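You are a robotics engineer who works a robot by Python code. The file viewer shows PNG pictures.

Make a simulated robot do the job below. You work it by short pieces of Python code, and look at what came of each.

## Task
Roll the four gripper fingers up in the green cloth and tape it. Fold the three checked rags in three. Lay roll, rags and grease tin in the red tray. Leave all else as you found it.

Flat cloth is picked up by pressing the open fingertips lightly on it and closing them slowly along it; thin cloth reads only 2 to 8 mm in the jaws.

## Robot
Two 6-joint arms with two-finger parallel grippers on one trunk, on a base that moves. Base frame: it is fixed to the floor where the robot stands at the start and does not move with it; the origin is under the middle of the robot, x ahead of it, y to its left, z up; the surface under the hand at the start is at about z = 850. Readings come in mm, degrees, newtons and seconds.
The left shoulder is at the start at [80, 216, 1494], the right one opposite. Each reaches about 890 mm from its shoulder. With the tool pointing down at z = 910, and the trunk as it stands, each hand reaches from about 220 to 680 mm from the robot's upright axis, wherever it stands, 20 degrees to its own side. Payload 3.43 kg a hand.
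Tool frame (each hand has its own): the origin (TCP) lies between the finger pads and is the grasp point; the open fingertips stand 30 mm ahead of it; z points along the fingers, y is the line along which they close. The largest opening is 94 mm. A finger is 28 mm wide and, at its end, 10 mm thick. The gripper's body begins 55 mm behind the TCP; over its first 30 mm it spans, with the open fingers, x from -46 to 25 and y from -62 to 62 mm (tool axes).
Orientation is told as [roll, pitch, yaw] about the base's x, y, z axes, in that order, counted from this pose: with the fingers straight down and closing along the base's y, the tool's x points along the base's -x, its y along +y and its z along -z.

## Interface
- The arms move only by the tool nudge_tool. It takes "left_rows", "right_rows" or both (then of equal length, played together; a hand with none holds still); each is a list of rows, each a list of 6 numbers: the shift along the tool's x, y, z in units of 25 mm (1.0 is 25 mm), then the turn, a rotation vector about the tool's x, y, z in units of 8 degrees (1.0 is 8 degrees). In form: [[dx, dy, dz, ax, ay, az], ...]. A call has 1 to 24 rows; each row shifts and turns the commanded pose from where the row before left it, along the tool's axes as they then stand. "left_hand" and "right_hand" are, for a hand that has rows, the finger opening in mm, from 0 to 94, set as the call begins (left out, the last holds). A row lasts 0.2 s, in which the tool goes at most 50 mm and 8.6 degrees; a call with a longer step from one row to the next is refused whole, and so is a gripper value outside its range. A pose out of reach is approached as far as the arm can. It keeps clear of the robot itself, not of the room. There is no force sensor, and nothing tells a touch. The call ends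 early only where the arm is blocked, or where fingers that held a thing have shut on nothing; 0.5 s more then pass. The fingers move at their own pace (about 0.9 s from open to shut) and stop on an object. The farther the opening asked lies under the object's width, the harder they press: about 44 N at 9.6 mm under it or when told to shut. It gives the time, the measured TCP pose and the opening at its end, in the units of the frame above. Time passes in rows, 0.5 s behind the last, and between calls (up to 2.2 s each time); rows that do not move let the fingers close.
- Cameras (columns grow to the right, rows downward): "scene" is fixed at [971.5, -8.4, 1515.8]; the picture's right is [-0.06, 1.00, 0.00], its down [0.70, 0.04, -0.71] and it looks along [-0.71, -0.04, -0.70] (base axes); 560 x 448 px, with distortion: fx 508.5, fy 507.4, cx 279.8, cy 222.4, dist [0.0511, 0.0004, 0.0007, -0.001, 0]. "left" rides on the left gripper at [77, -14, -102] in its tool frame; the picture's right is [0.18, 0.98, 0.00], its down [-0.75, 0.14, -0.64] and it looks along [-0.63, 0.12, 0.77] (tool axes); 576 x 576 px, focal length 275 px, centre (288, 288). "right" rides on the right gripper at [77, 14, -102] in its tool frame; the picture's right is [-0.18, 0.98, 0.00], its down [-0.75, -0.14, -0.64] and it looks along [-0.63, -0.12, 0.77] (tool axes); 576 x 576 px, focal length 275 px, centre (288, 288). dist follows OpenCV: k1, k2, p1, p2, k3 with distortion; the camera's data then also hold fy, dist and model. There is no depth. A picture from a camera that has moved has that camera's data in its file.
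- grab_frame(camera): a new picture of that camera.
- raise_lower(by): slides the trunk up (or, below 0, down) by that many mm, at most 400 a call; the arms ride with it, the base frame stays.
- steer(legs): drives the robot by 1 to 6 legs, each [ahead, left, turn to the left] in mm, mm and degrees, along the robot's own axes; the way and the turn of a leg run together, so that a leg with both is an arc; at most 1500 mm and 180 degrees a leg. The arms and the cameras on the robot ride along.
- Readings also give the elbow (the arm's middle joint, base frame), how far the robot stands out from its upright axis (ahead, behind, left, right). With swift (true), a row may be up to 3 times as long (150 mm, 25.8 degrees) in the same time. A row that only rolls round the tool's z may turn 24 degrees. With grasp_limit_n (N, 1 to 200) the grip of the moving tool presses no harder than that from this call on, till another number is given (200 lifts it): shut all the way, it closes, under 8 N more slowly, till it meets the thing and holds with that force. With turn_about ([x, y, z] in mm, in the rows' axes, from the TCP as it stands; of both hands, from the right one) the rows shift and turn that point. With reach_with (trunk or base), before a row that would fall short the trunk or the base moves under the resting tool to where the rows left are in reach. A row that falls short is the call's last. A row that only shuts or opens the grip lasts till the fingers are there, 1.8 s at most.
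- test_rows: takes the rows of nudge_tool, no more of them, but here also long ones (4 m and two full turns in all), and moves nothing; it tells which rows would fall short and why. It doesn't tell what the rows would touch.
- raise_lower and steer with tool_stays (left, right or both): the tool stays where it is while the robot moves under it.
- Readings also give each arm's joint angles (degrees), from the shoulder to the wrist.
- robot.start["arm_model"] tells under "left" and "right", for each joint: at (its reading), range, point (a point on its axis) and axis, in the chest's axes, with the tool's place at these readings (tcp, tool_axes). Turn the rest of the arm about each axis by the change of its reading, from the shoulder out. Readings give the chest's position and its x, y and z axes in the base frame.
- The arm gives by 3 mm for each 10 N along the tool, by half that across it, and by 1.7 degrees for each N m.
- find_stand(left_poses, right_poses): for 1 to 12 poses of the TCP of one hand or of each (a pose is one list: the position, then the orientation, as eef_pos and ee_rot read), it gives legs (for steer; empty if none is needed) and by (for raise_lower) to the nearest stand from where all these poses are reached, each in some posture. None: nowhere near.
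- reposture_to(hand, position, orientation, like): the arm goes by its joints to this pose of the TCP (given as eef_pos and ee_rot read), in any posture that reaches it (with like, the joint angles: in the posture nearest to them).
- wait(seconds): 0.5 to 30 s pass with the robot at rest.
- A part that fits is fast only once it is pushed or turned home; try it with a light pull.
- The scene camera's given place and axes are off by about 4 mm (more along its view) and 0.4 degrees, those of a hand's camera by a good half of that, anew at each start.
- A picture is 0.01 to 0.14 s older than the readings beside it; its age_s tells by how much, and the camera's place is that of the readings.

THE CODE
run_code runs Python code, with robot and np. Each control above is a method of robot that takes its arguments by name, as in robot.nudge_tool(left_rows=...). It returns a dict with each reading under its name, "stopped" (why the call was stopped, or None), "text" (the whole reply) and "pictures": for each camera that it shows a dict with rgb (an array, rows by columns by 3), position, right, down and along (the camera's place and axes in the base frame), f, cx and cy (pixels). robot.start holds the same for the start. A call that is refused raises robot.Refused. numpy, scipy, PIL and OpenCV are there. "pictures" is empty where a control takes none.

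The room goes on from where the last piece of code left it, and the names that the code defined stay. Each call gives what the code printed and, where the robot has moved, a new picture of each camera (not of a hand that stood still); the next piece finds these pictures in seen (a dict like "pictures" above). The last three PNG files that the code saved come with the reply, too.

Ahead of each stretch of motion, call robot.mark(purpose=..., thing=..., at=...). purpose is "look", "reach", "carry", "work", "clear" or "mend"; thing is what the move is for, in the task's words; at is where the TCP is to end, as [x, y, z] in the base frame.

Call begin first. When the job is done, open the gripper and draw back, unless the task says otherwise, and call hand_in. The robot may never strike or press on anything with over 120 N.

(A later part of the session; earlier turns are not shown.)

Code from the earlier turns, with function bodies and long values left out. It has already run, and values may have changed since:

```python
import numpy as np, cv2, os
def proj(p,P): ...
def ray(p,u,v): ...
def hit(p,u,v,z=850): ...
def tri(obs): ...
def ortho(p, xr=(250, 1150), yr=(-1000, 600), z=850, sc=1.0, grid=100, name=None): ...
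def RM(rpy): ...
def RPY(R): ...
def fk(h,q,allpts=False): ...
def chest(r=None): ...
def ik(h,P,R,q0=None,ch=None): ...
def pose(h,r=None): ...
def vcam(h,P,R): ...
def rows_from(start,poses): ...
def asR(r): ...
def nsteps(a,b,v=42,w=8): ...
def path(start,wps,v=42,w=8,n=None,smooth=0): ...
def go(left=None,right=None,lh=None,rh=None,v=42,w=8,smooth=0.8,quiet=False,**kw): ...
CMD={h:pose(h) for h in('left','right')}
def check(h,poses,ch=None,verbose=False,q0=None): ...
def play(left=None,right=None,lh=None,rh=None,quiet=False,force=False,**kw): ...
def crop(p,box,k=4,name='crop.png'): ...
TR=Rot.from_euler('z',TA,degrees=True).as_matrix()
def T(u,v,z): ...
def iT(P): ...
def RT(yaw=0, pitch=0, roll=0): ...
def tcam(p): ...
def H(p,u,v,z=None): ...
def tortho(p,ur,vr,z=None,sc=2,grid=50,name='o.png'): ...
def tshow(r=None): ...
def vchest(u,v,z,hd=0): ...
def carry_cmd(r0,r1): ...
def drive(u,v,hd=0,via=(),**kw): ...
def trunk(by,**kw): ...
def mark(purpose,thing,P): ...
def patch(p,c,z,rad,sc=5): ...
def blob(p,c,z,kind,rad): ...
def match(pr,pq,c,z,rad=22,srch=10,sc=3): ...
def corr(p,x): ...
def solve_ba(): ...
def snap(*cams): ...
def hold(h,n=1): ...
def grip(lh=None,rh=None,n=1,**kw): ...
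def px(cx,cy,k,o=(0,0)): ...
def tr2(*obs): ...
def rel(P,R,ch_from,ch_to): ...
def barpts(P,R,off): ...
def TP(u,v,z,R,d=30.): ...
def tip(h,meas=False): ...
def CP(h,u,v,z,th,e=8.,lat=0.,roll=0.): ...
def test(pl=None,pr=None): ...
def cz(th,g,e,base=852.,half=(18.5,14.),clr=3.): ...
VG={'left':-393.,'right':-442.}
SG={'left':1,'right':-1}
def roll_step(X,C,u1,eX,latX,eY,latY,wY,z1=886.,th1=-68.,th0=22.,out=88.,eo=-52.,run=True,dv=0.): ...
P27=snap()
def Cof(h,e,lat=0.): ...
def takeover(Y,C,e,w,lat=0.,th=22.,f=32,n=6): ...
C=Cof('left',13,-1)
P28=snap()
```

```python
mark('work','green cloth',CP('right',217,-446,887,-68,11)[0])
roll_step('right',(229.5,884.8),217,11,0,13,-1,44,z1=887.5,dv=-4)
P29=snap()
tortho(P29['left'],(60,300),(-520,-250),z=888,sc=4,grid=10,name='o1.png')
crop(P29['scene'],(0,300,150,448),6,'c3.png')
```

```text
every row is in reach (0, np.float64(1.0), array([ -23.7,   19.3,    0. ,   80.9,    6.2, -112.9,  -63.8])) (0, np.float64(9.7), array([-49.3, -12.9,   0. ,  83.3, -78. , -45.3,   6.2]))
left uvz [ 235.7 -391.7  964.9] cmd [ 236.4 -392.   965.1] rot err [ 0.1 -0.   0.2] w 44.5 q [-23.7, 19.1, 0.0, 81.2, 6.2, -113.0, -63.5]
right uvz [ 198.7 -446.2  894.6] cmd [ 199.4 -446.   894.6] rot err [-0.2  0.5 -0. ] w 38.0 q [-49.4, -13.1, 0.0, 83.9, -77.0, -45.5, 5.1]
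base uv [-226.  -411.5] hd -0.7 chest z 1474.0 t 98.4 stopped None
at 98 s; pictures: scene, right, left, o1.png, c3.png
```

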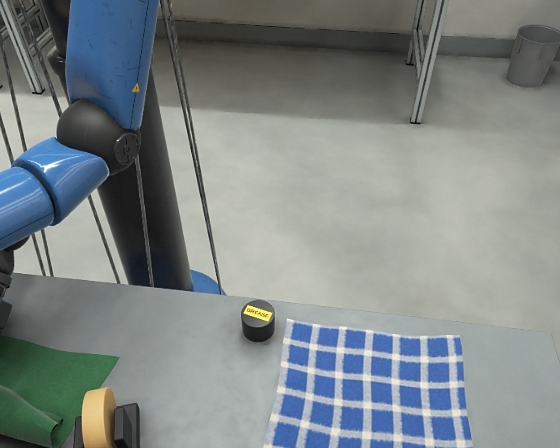

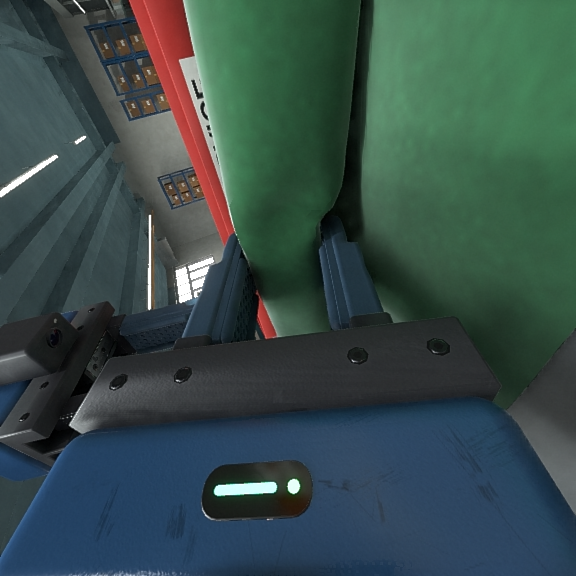

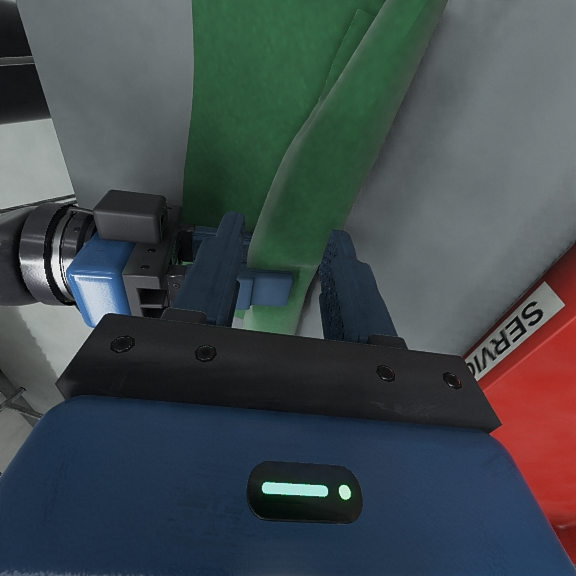

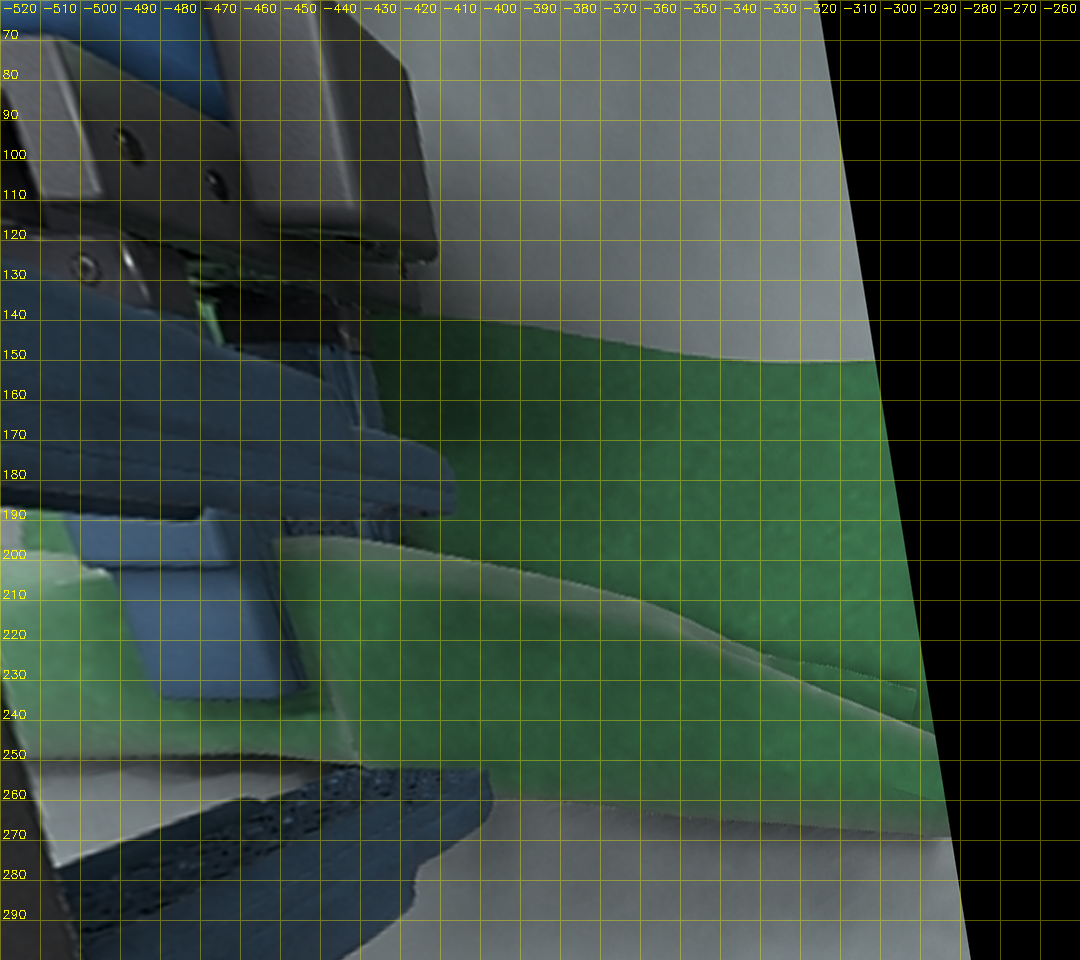

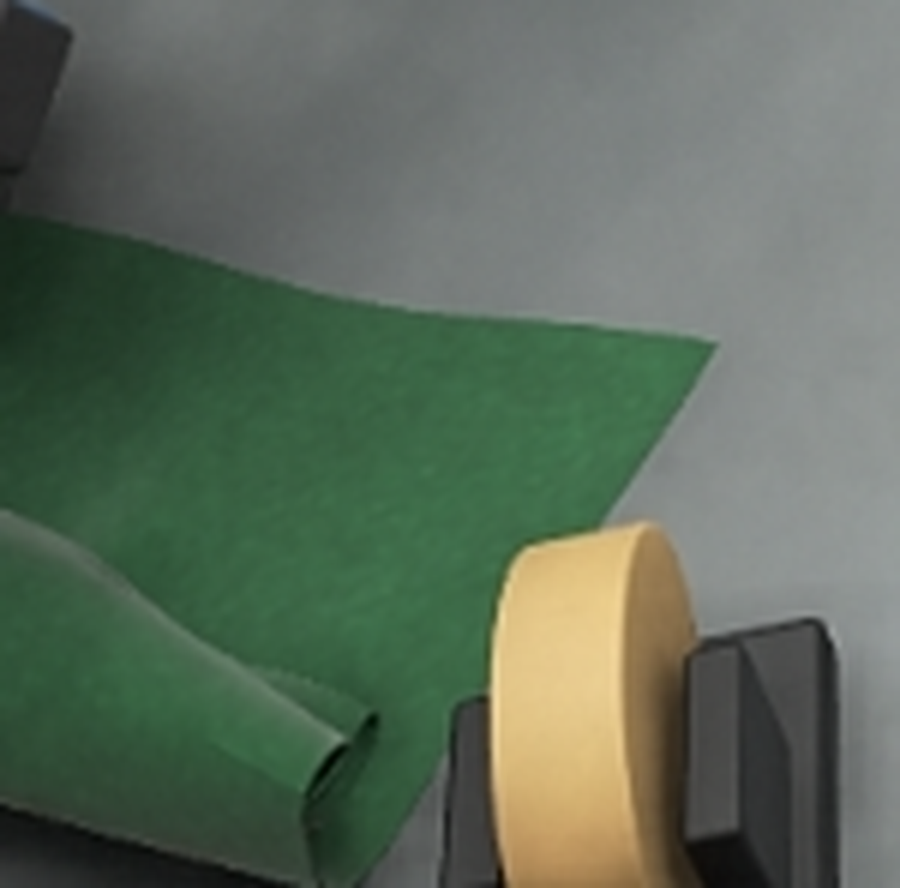

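```python
C=Cof('right',11,0); print(C)
VG['left']=-402.
mark('work','green cloth',CP('left',C[0],-402,C[1],22,14)[0])
r=takeover('left',C,14,70,lat=3,f=44)
P30=snap()
crop(P30['left'],(100,0,480,340),3,'c1.png'); crop(P30['scene'],(0,300,150,448),6,'c3.png')
```

```text
(np.float64(216.26908204885592), np.float64(887.3290590823934))
left uvz [ 225.7 -401.5  901.6] cmd [ 225. -402.  901.] rot err [ 0.1 -0.4  0.3] w 35.5 q [-23.9, 23.4, 0.0, 61.8, 9.2, -104.7, -64.2]
right uvz [ 197.7 -447.5  894. ] cmd [ 199.4 -446.   894.6] rot err [-0.3  0.8 -0.1] w 38.0 q [-49.4, -13.2, 0.0, 84.0, -76.6, -45.6, 4.6]
base uv [-226.  -411.5] hd -0.7 chest z 1474.0 t 101.2 stopped None
at 103 s; pictures: scene, left, c1.png, c3.png
```

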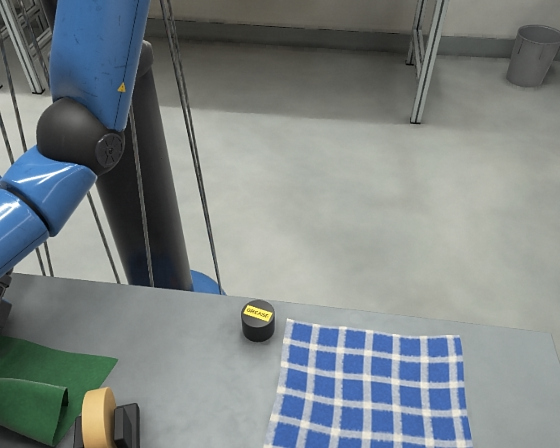

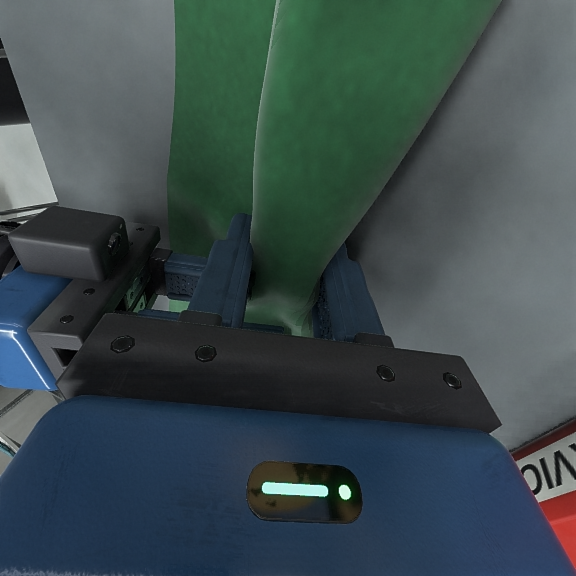

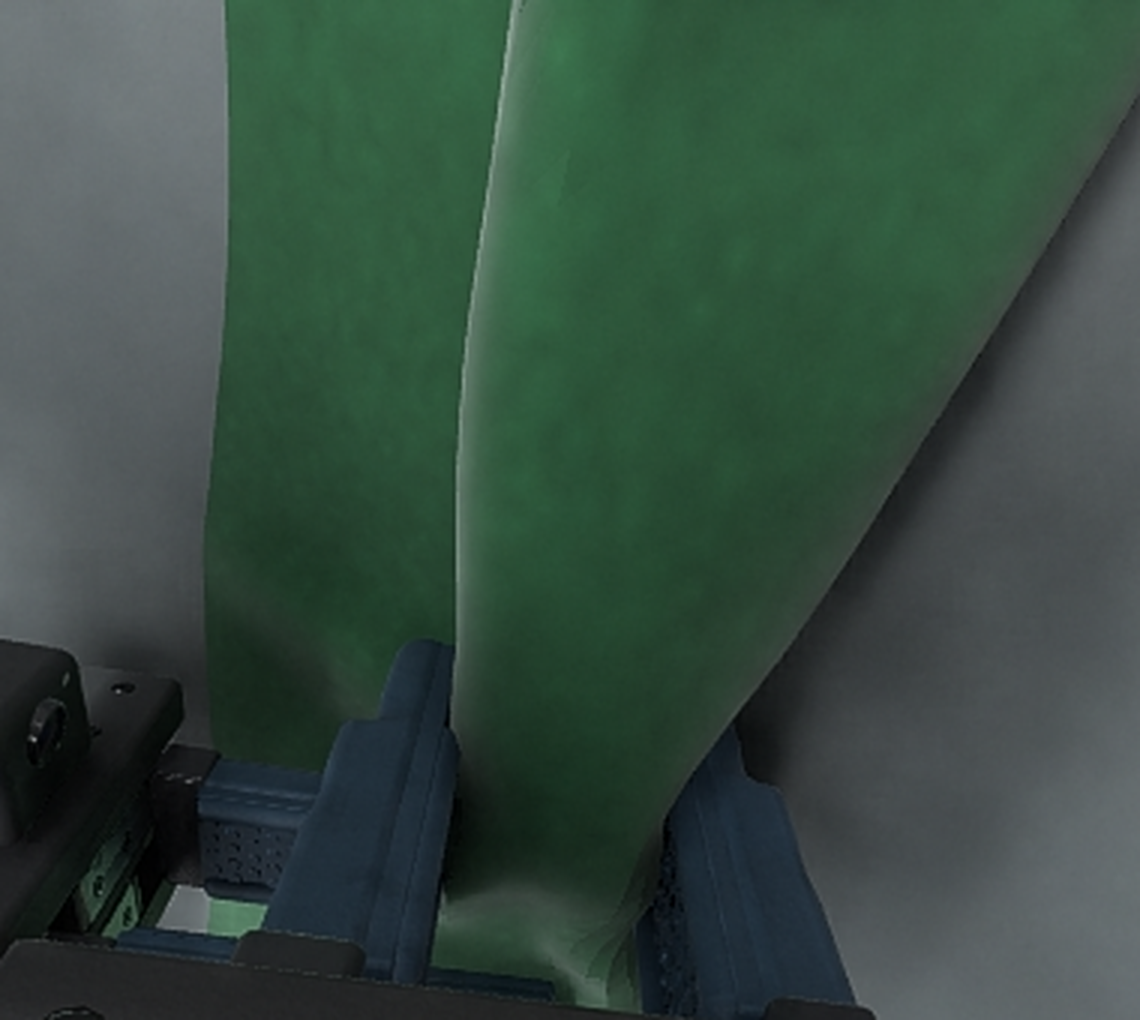

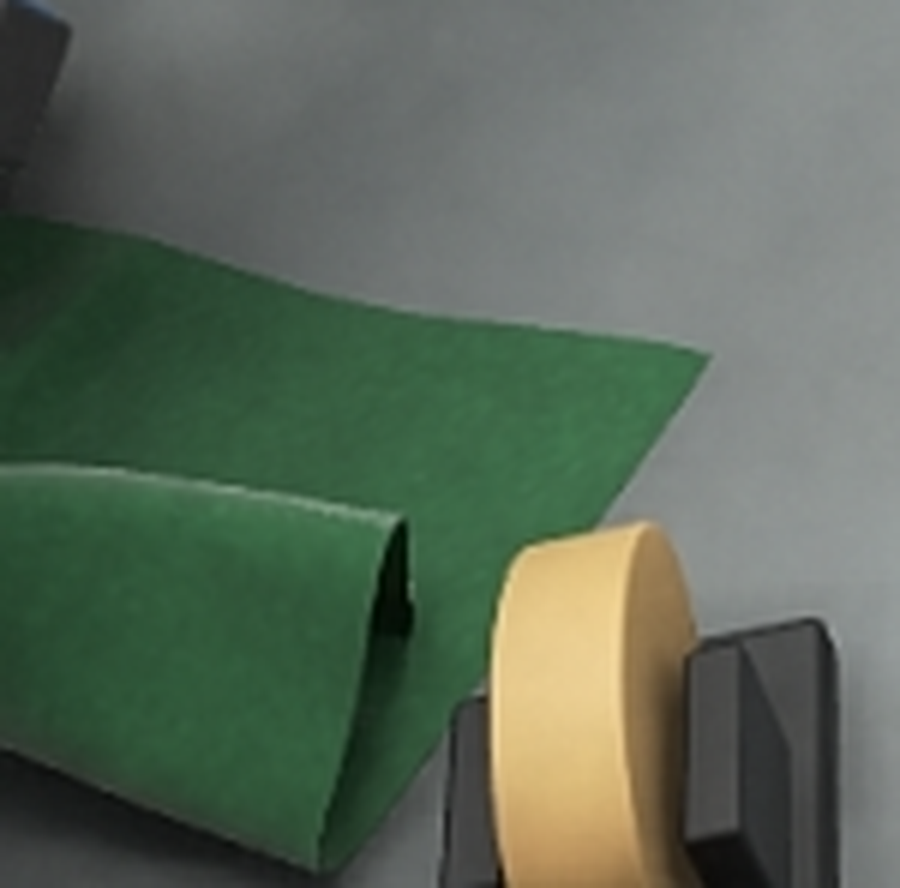

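```python
mark('work','green cloth',CP('left',245,-408,887,-68,14,1)[0])
roll_step('left',(216.7,887.4),245,14,3,11,0,50,z1=885,dv=-6)
P31=snap()
tortho(P31['right'],(100,320),(-600,-330),z=888,sc=4,grid=10,name='o1.png')
crop(P31['scene'],(0,300,150,448),6,'c3.png')
```

```text
every row is in reach (0, np.float64(2.6), array([ -20.9,   23. ,    0. ,   74.9,    5.1, -110.9,  -68.5])) (0, np.float64(9.5), array([-47.8,  -6.7,   0. ,  77.5, -77.7, -45.4,   5.7]))
left uvz [ 230.9 -408.   892.9] cmd [ 231.3 -408.   893.8] rot err [0.2 0.1 0.2] w 31.9 q [-48.1, -6.6, 0.0, 77.3, -77.6, -45.9, 5.6]
right uvz [ 262.9 -456.9  963. ] cmd [ 264.4 -457.   962.6] rot err [-0.4 -0.1  0.1] w 49.9 q [-21.1, 22.7, 0.0, 75.4, 4.8, -111.2, -68.5]
base uv [-226.  -411.5] hd -0.7 chest z 1474.0 t 106.7 stopped None
at 107 s; pictures: scene, right, left, o1.png, c3.png
```

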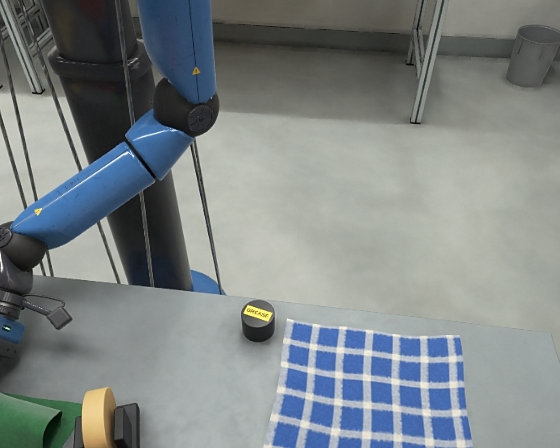

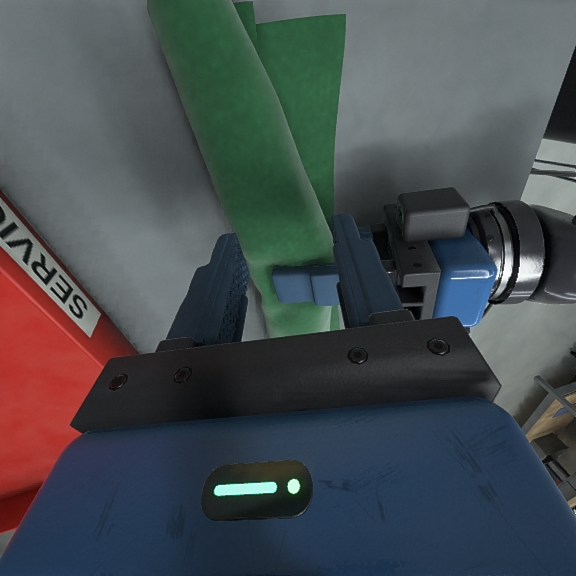

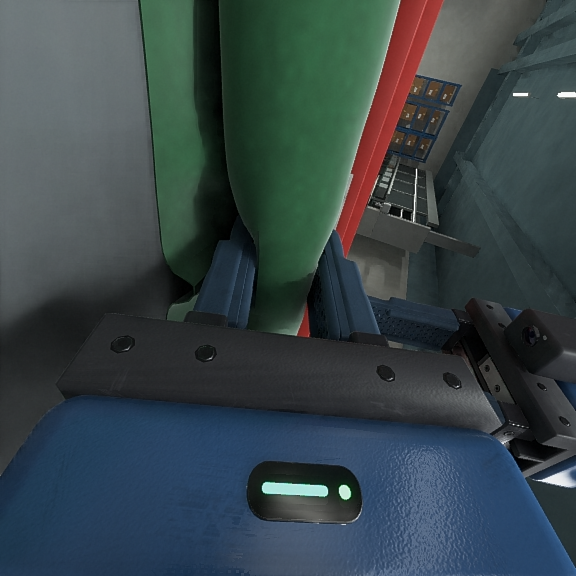

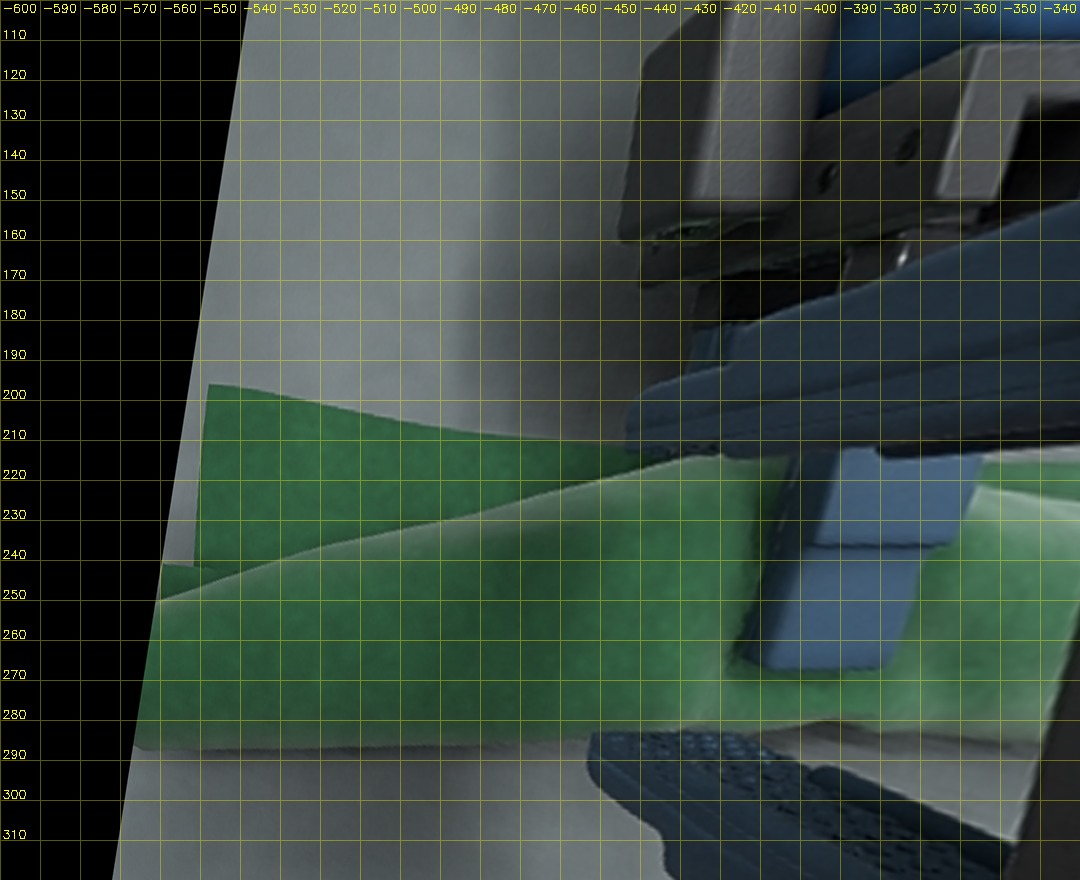

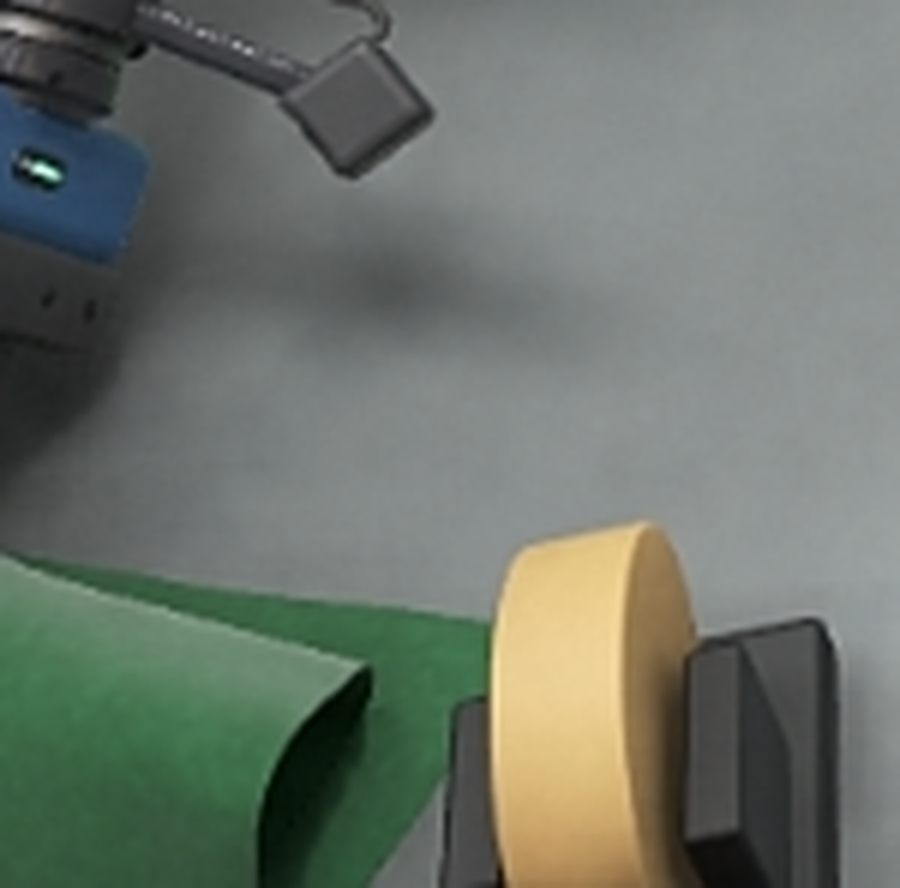

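```python
crop(P31['right'],(120,0,420,340),4,'c1.png'); crop(P31['left'],(120,0,420,340),4,'c2.png')
print(Cof('left',14,3),Cof('left',14,0))
```

```text
(np.float64(244.57663670614681), np.float64(884.1008645171607)) (np.float64(245.70531428948732), np.float64(886.8804484631614))
at 107 s; pictures: c1.png, c2.png
```

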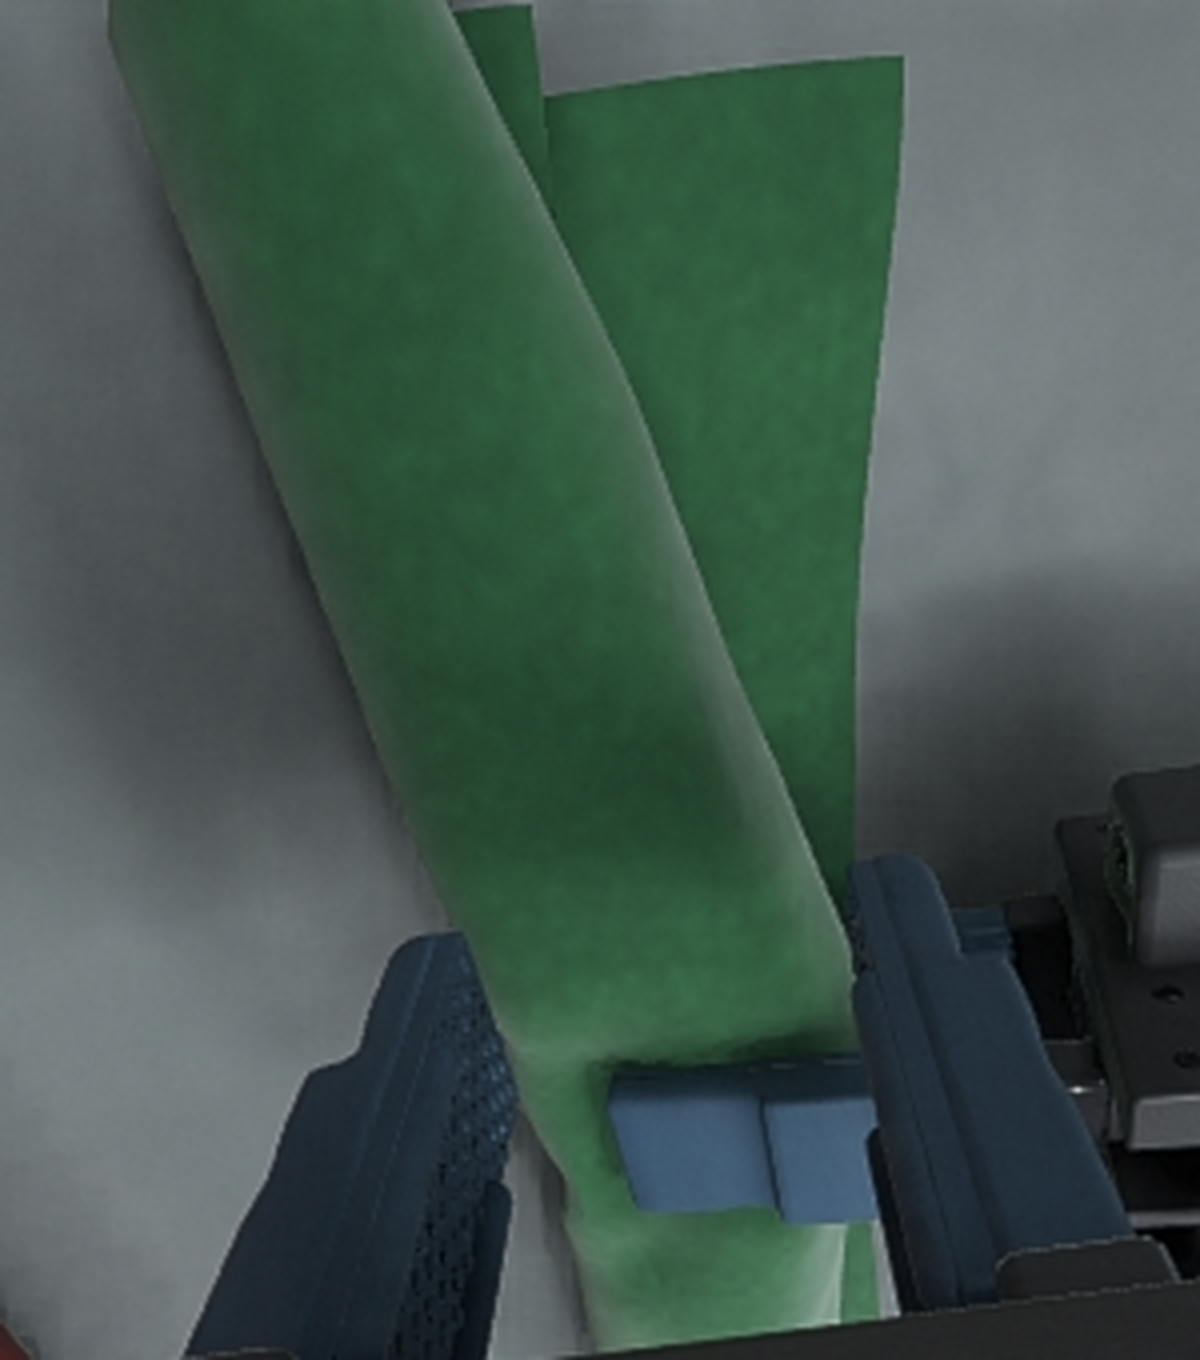

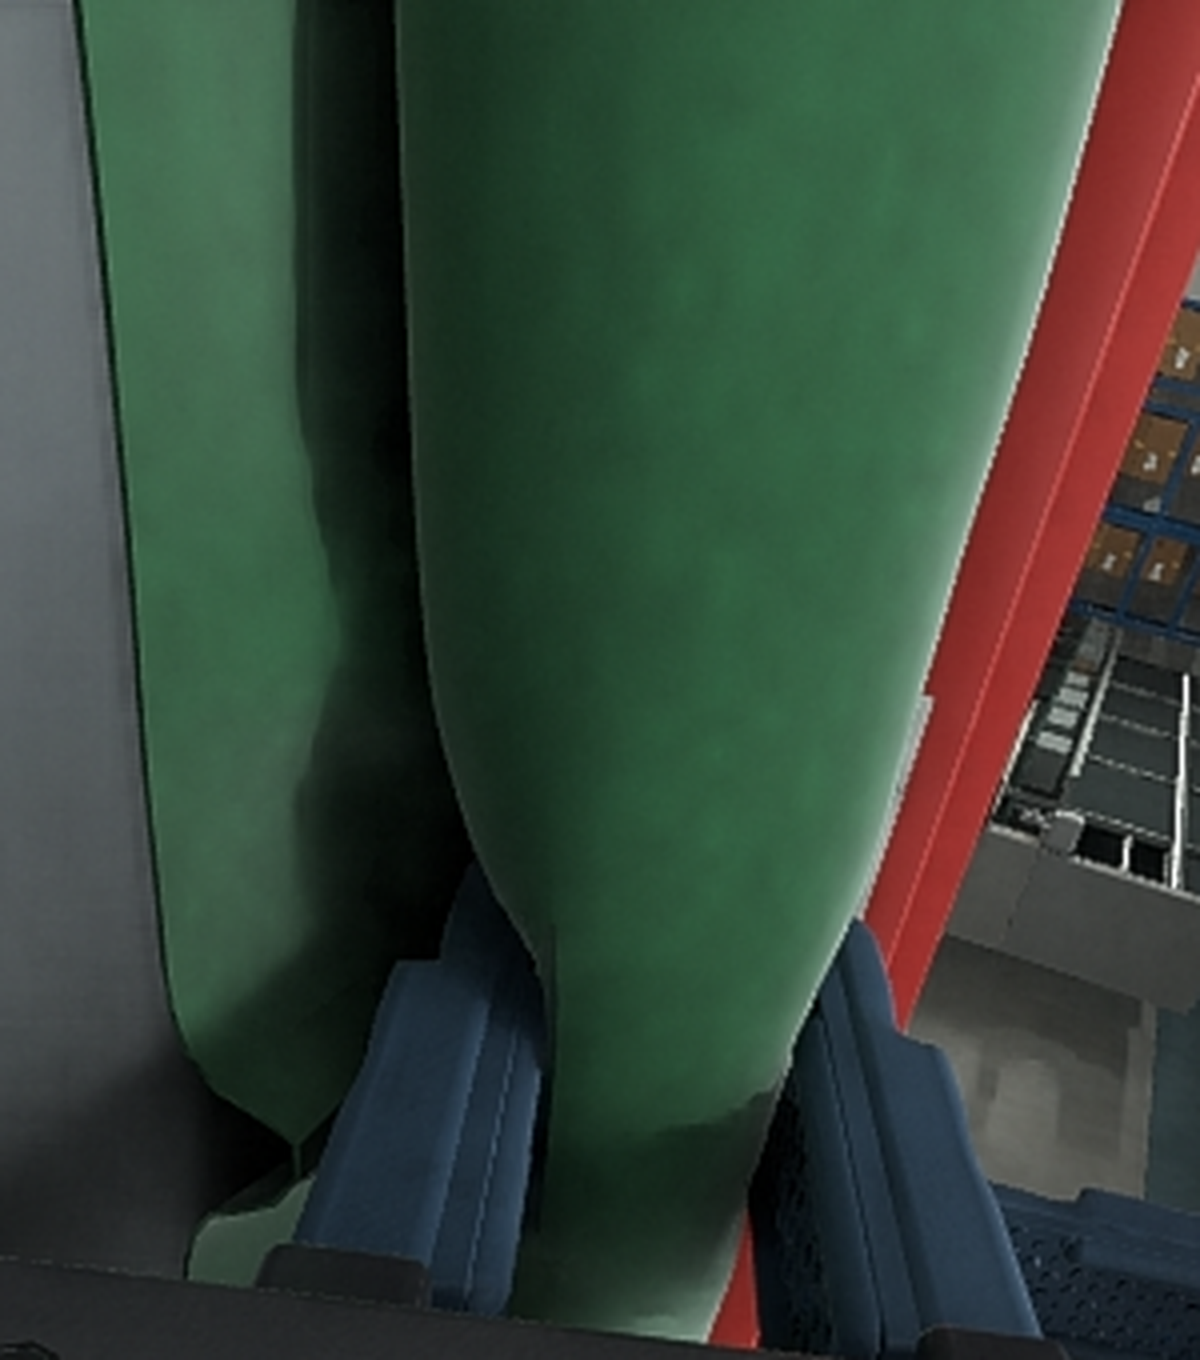

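```python
print(VG)
C=(247.5,886.3)
mark('work','green cloth',CP('right',C[0],VG['right'],C[1],22,12)[0])
r=takeover('right',C,12,84,lat=0,f=44,n=8)
P32=snap()
crop(P32['right'],(100,0,450,340),3,'c1.png'); crop(P32['left'],(100,0,450,340),3,'c2.png')
```

```text
{'left': -408.0, 'right': -452.0}
left uvz [ 227.9 -406.4  891.3] cmd [ 231.3 -408.   893.8] rot err [0.5 0.1 0. ] w 32.1 q [-48.3, -7.0, 0.0, 77.5, -77.8, -45.8, 5.8]
right uvz [ 257.1 -453.6  904.7] cmd [ 254.2 -452.   903. ] rot err [-0.  -0.2 -0.2] w 39.1 q [-20.5, 28.1, 0.0, 54.7, 7.4, -103.3, -69.6]
base uv [-226.  -411.5] hd -0.7 chest z 1474.0 t 110.9 stopped None
at 112 s; pictures: scene, right, left, c1.png, c2.png
```

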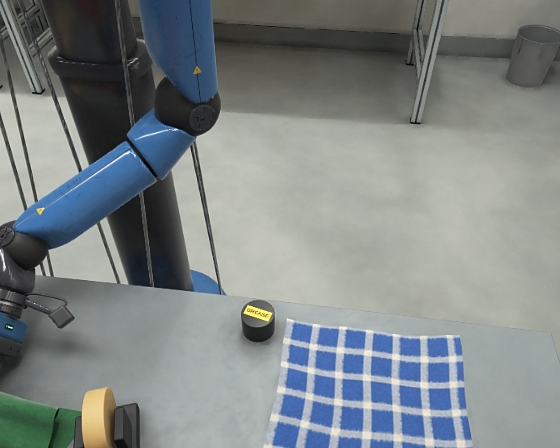

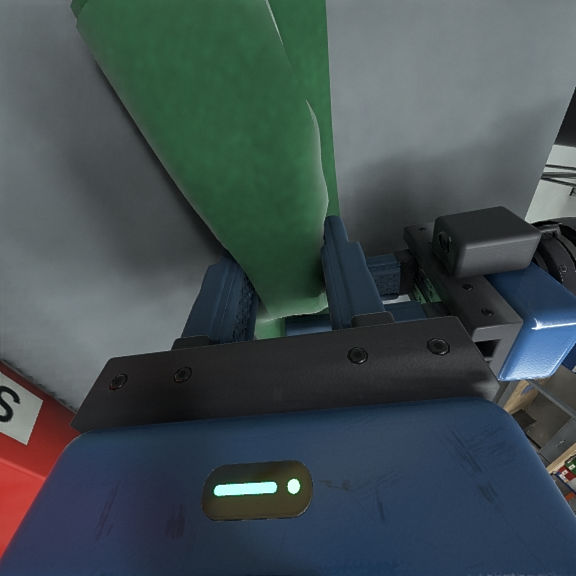

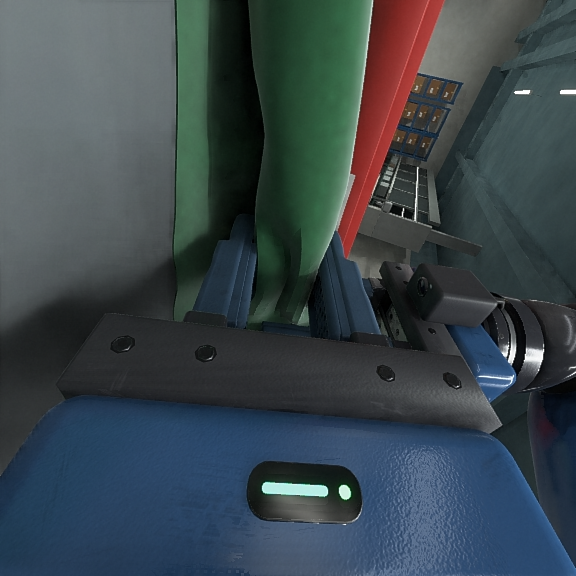

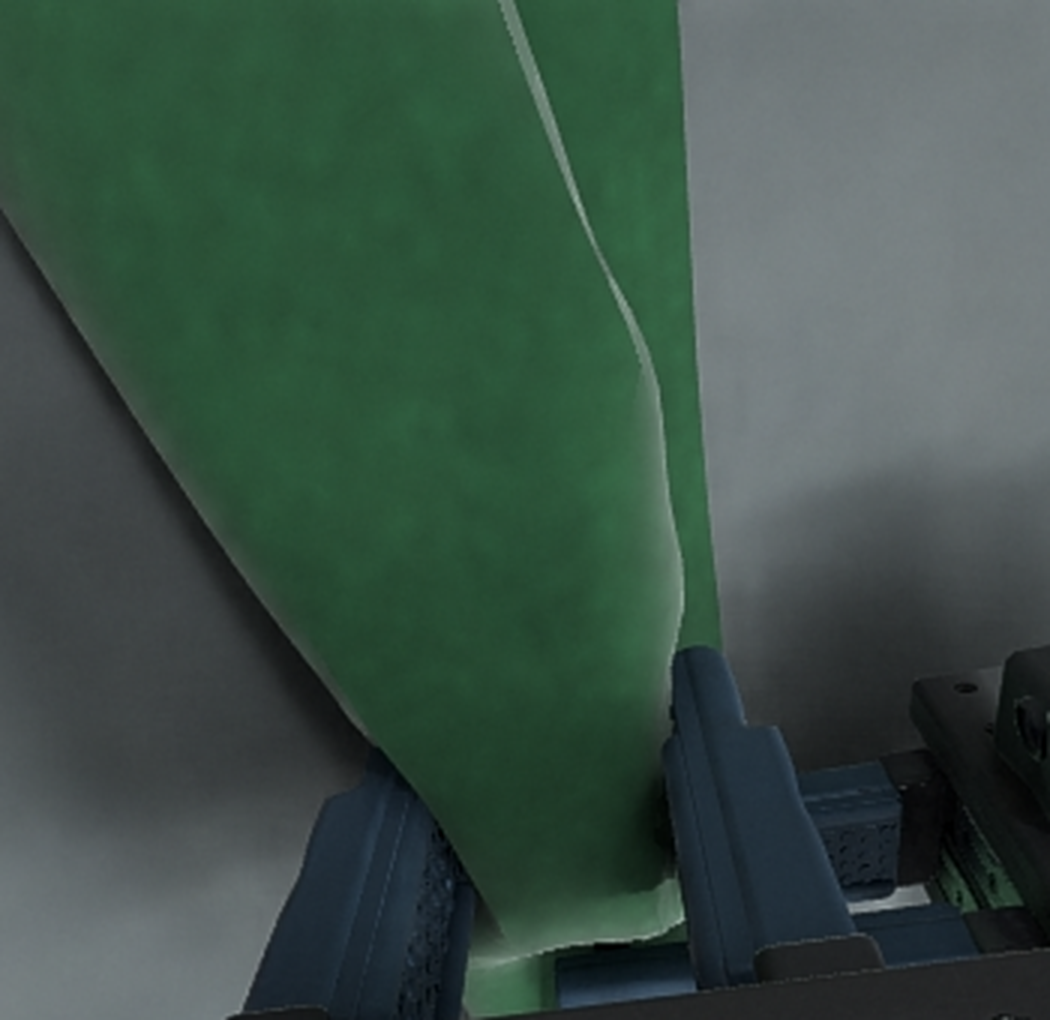

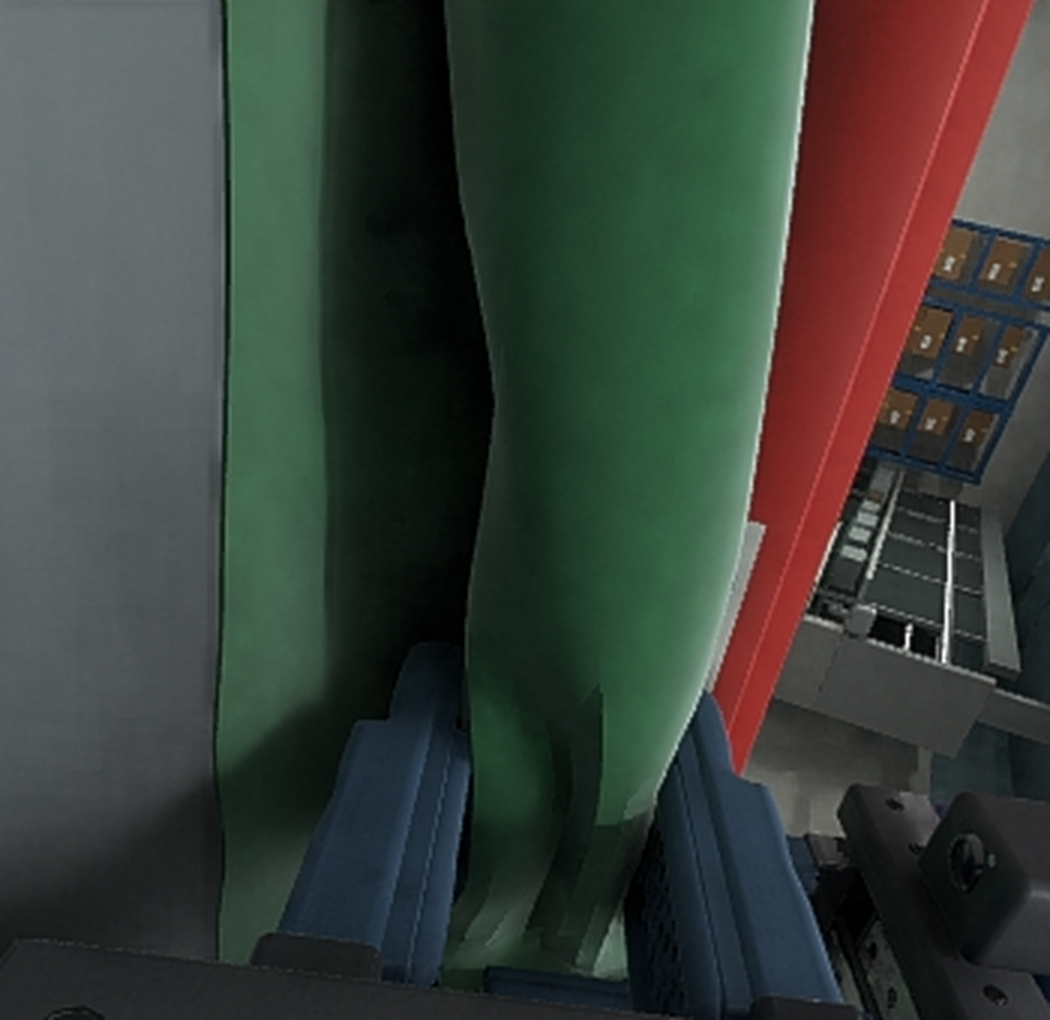

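```python
mark('work','green cloth',CP('right',258,-456,888,-68,12)[0])
roll_step('right',(246.5,886.0),258,12,1,14,2,45,z1=887,dv=-4)
P33=snap()
tortho(P33['left'],(150,330),(-520,-260),z=888,sc=4,grid=10,name='o1.png')
crop(P33['right'],(120,0,450,340),3,'c1.png')
crop(P33['scene'],(0,340,150,448),6,'c3.png')
```

```text
every row is in reach (0, np.float64(4.3), array([ -23.3,   27. ,    0. ,   68.9,    5.9, -108.6,  -64.7])) (0, np.float64(11.2), array([-41. ,  -9.3,   0. ,  80.2, -78.5, -37.7,   3.2]))
left uvz [ 276.8 -406.3  964.5] cmd [ 277.4 -407.   964.6] rot err [-0.  -0.2 -0.2] w 45.2 q [-23.4, 26.6, 0.0, 69.6, 5.8, -108.7, -64.9]
right uvz [ 241.4 -456.3  893.6] cmd [ 241.7 -456.   894.7] rot err [0.  0.2 0.1] w 36.1 q [-41.0, -9.5, 0.0, 80.4, -78.2, -37.6, 2.9]
base uv [-226.  -411.5] hd -0.7 chest z 1474.0 t 118.6 stopped None
at 119 s; pictures: scene, right, left, o1.png, c1.png, c3.png
```

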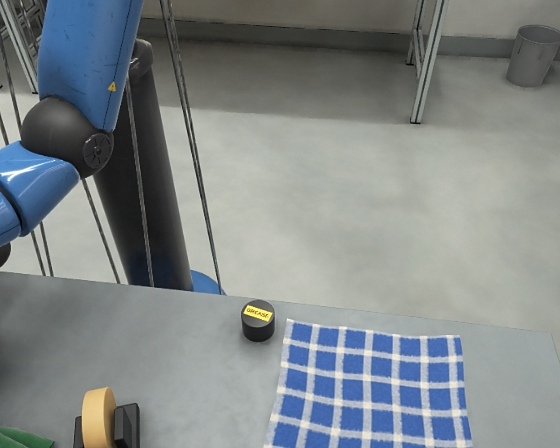

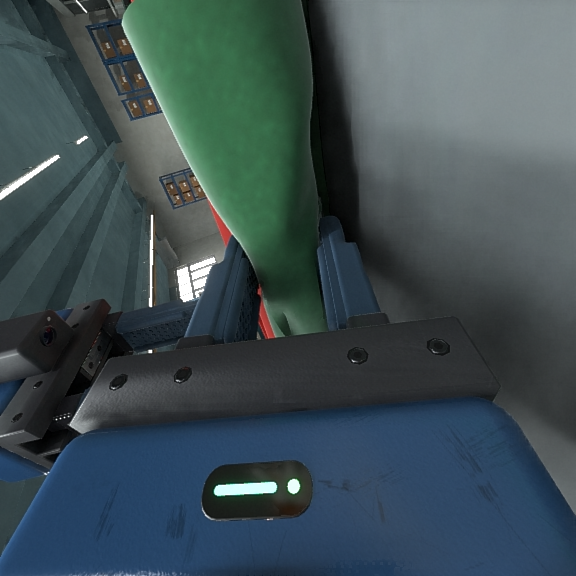

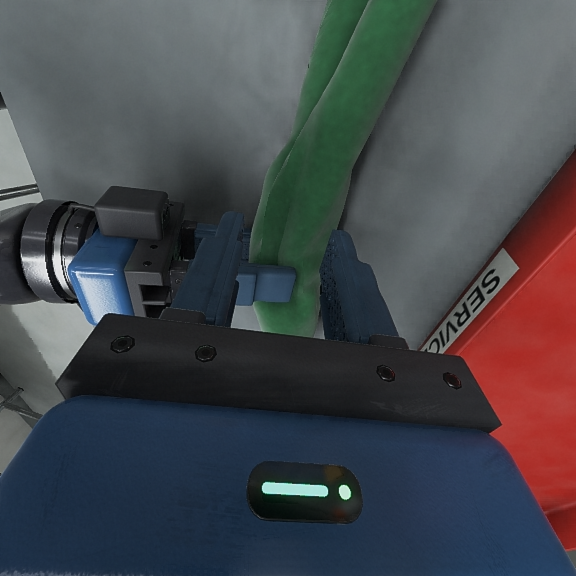

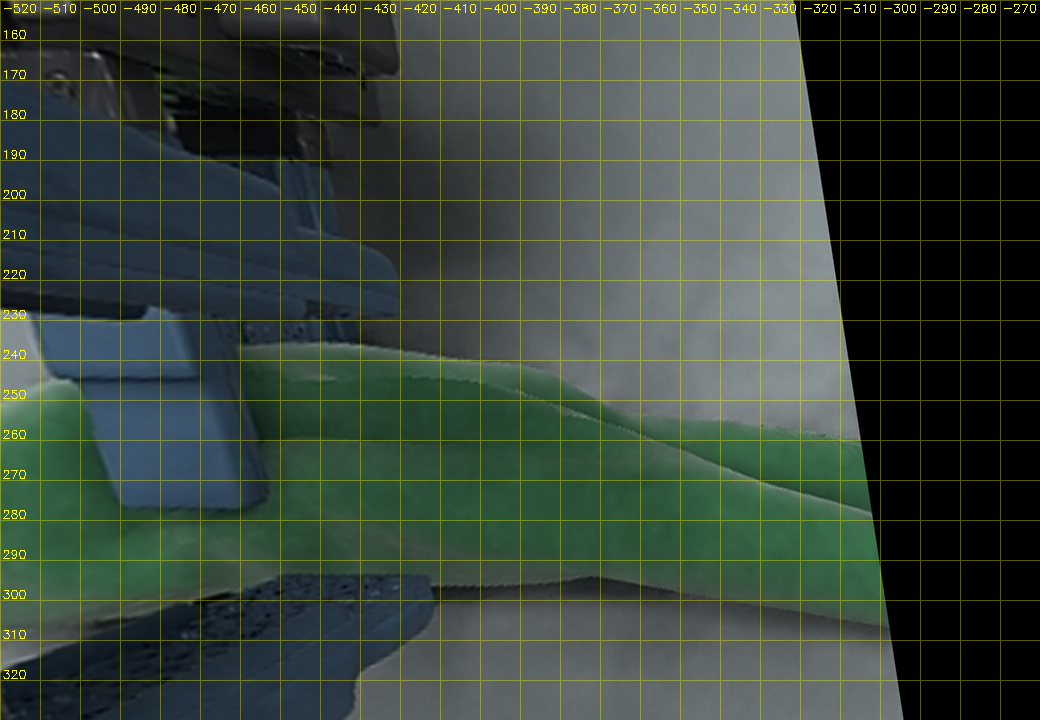

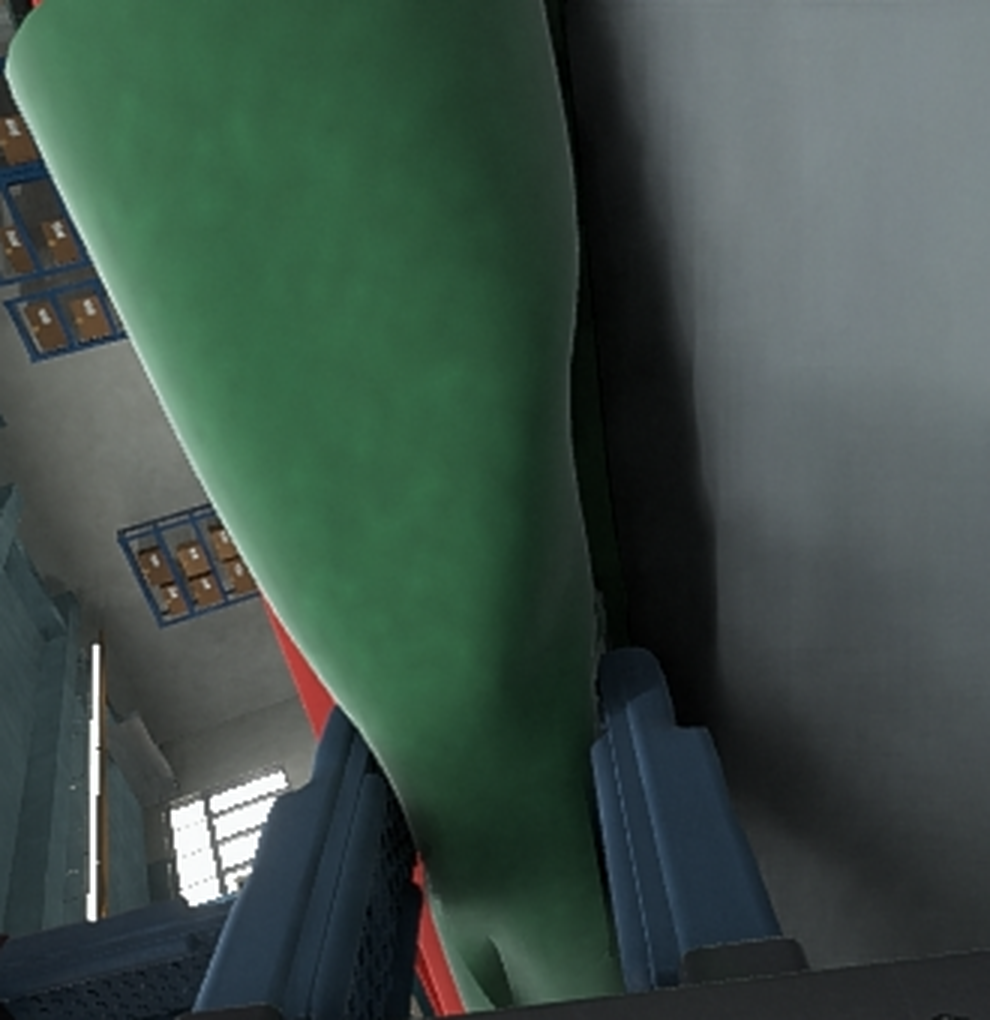

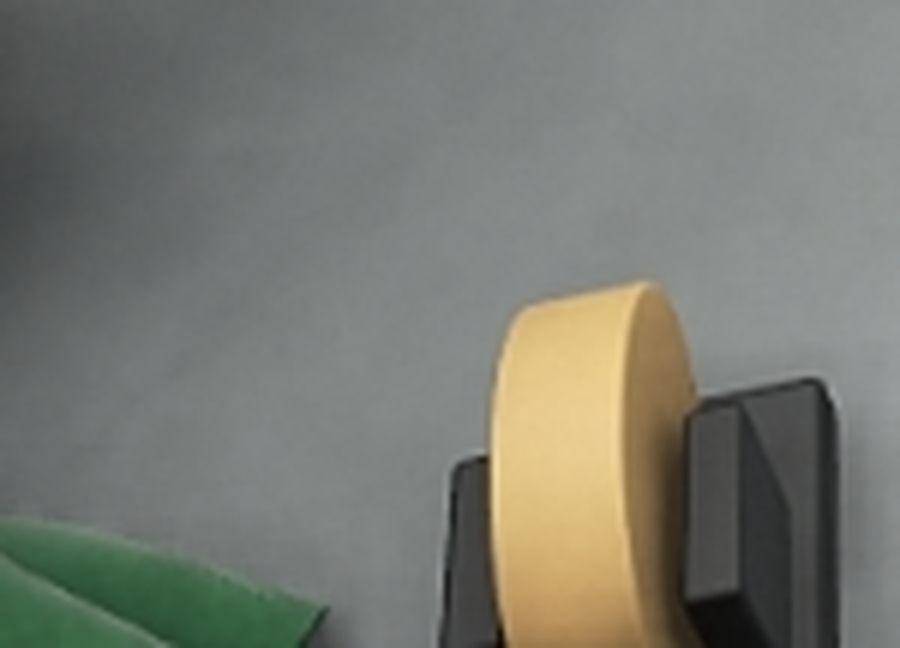

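```python
print(VG,Cof('right',12,0))
C=(261,887.)
mark('work','green cloth',CP('left',C[0],VG['left'],C[1],22,14)[0])
r=takeover('left',C,14,76,lat=1,f=32,n=8)
P34=snap()
crop(P34['right'],(100,0,450,340),3,'c1.png'); crop(P34['left'],(100,0,500,340),3,'c2.png')
```

```text
{'left': -412.0, 'right': -456.0} (np.float64(258.08585609444475), np.float64(886.7988658372676))
left uvz [ 271.4 -411.3  902.9] cmd [ 267.9 -412.   901.5] rot err [ 0.2 -0.4  0.8] w 33.7 q [-22.8, 33.8, 0.0, 44.7, 8.6, -98.3, -65.8]
right uvz [ 238.2 -457.8  892.2] cmd [ 241.7 -456.   894.7] rot err [-0.3  0.7  0.1] w 38.0 q [-41.2, -9.8, 0.0, 80.7, -77.5, -38.0, 2.0]
base uv [-225.9 -411.4] hd -0.7 chest z 1474.0 t 122.9 stopped None
at 124 s; pictures: scene, right, left, c1.png, c2.png
```

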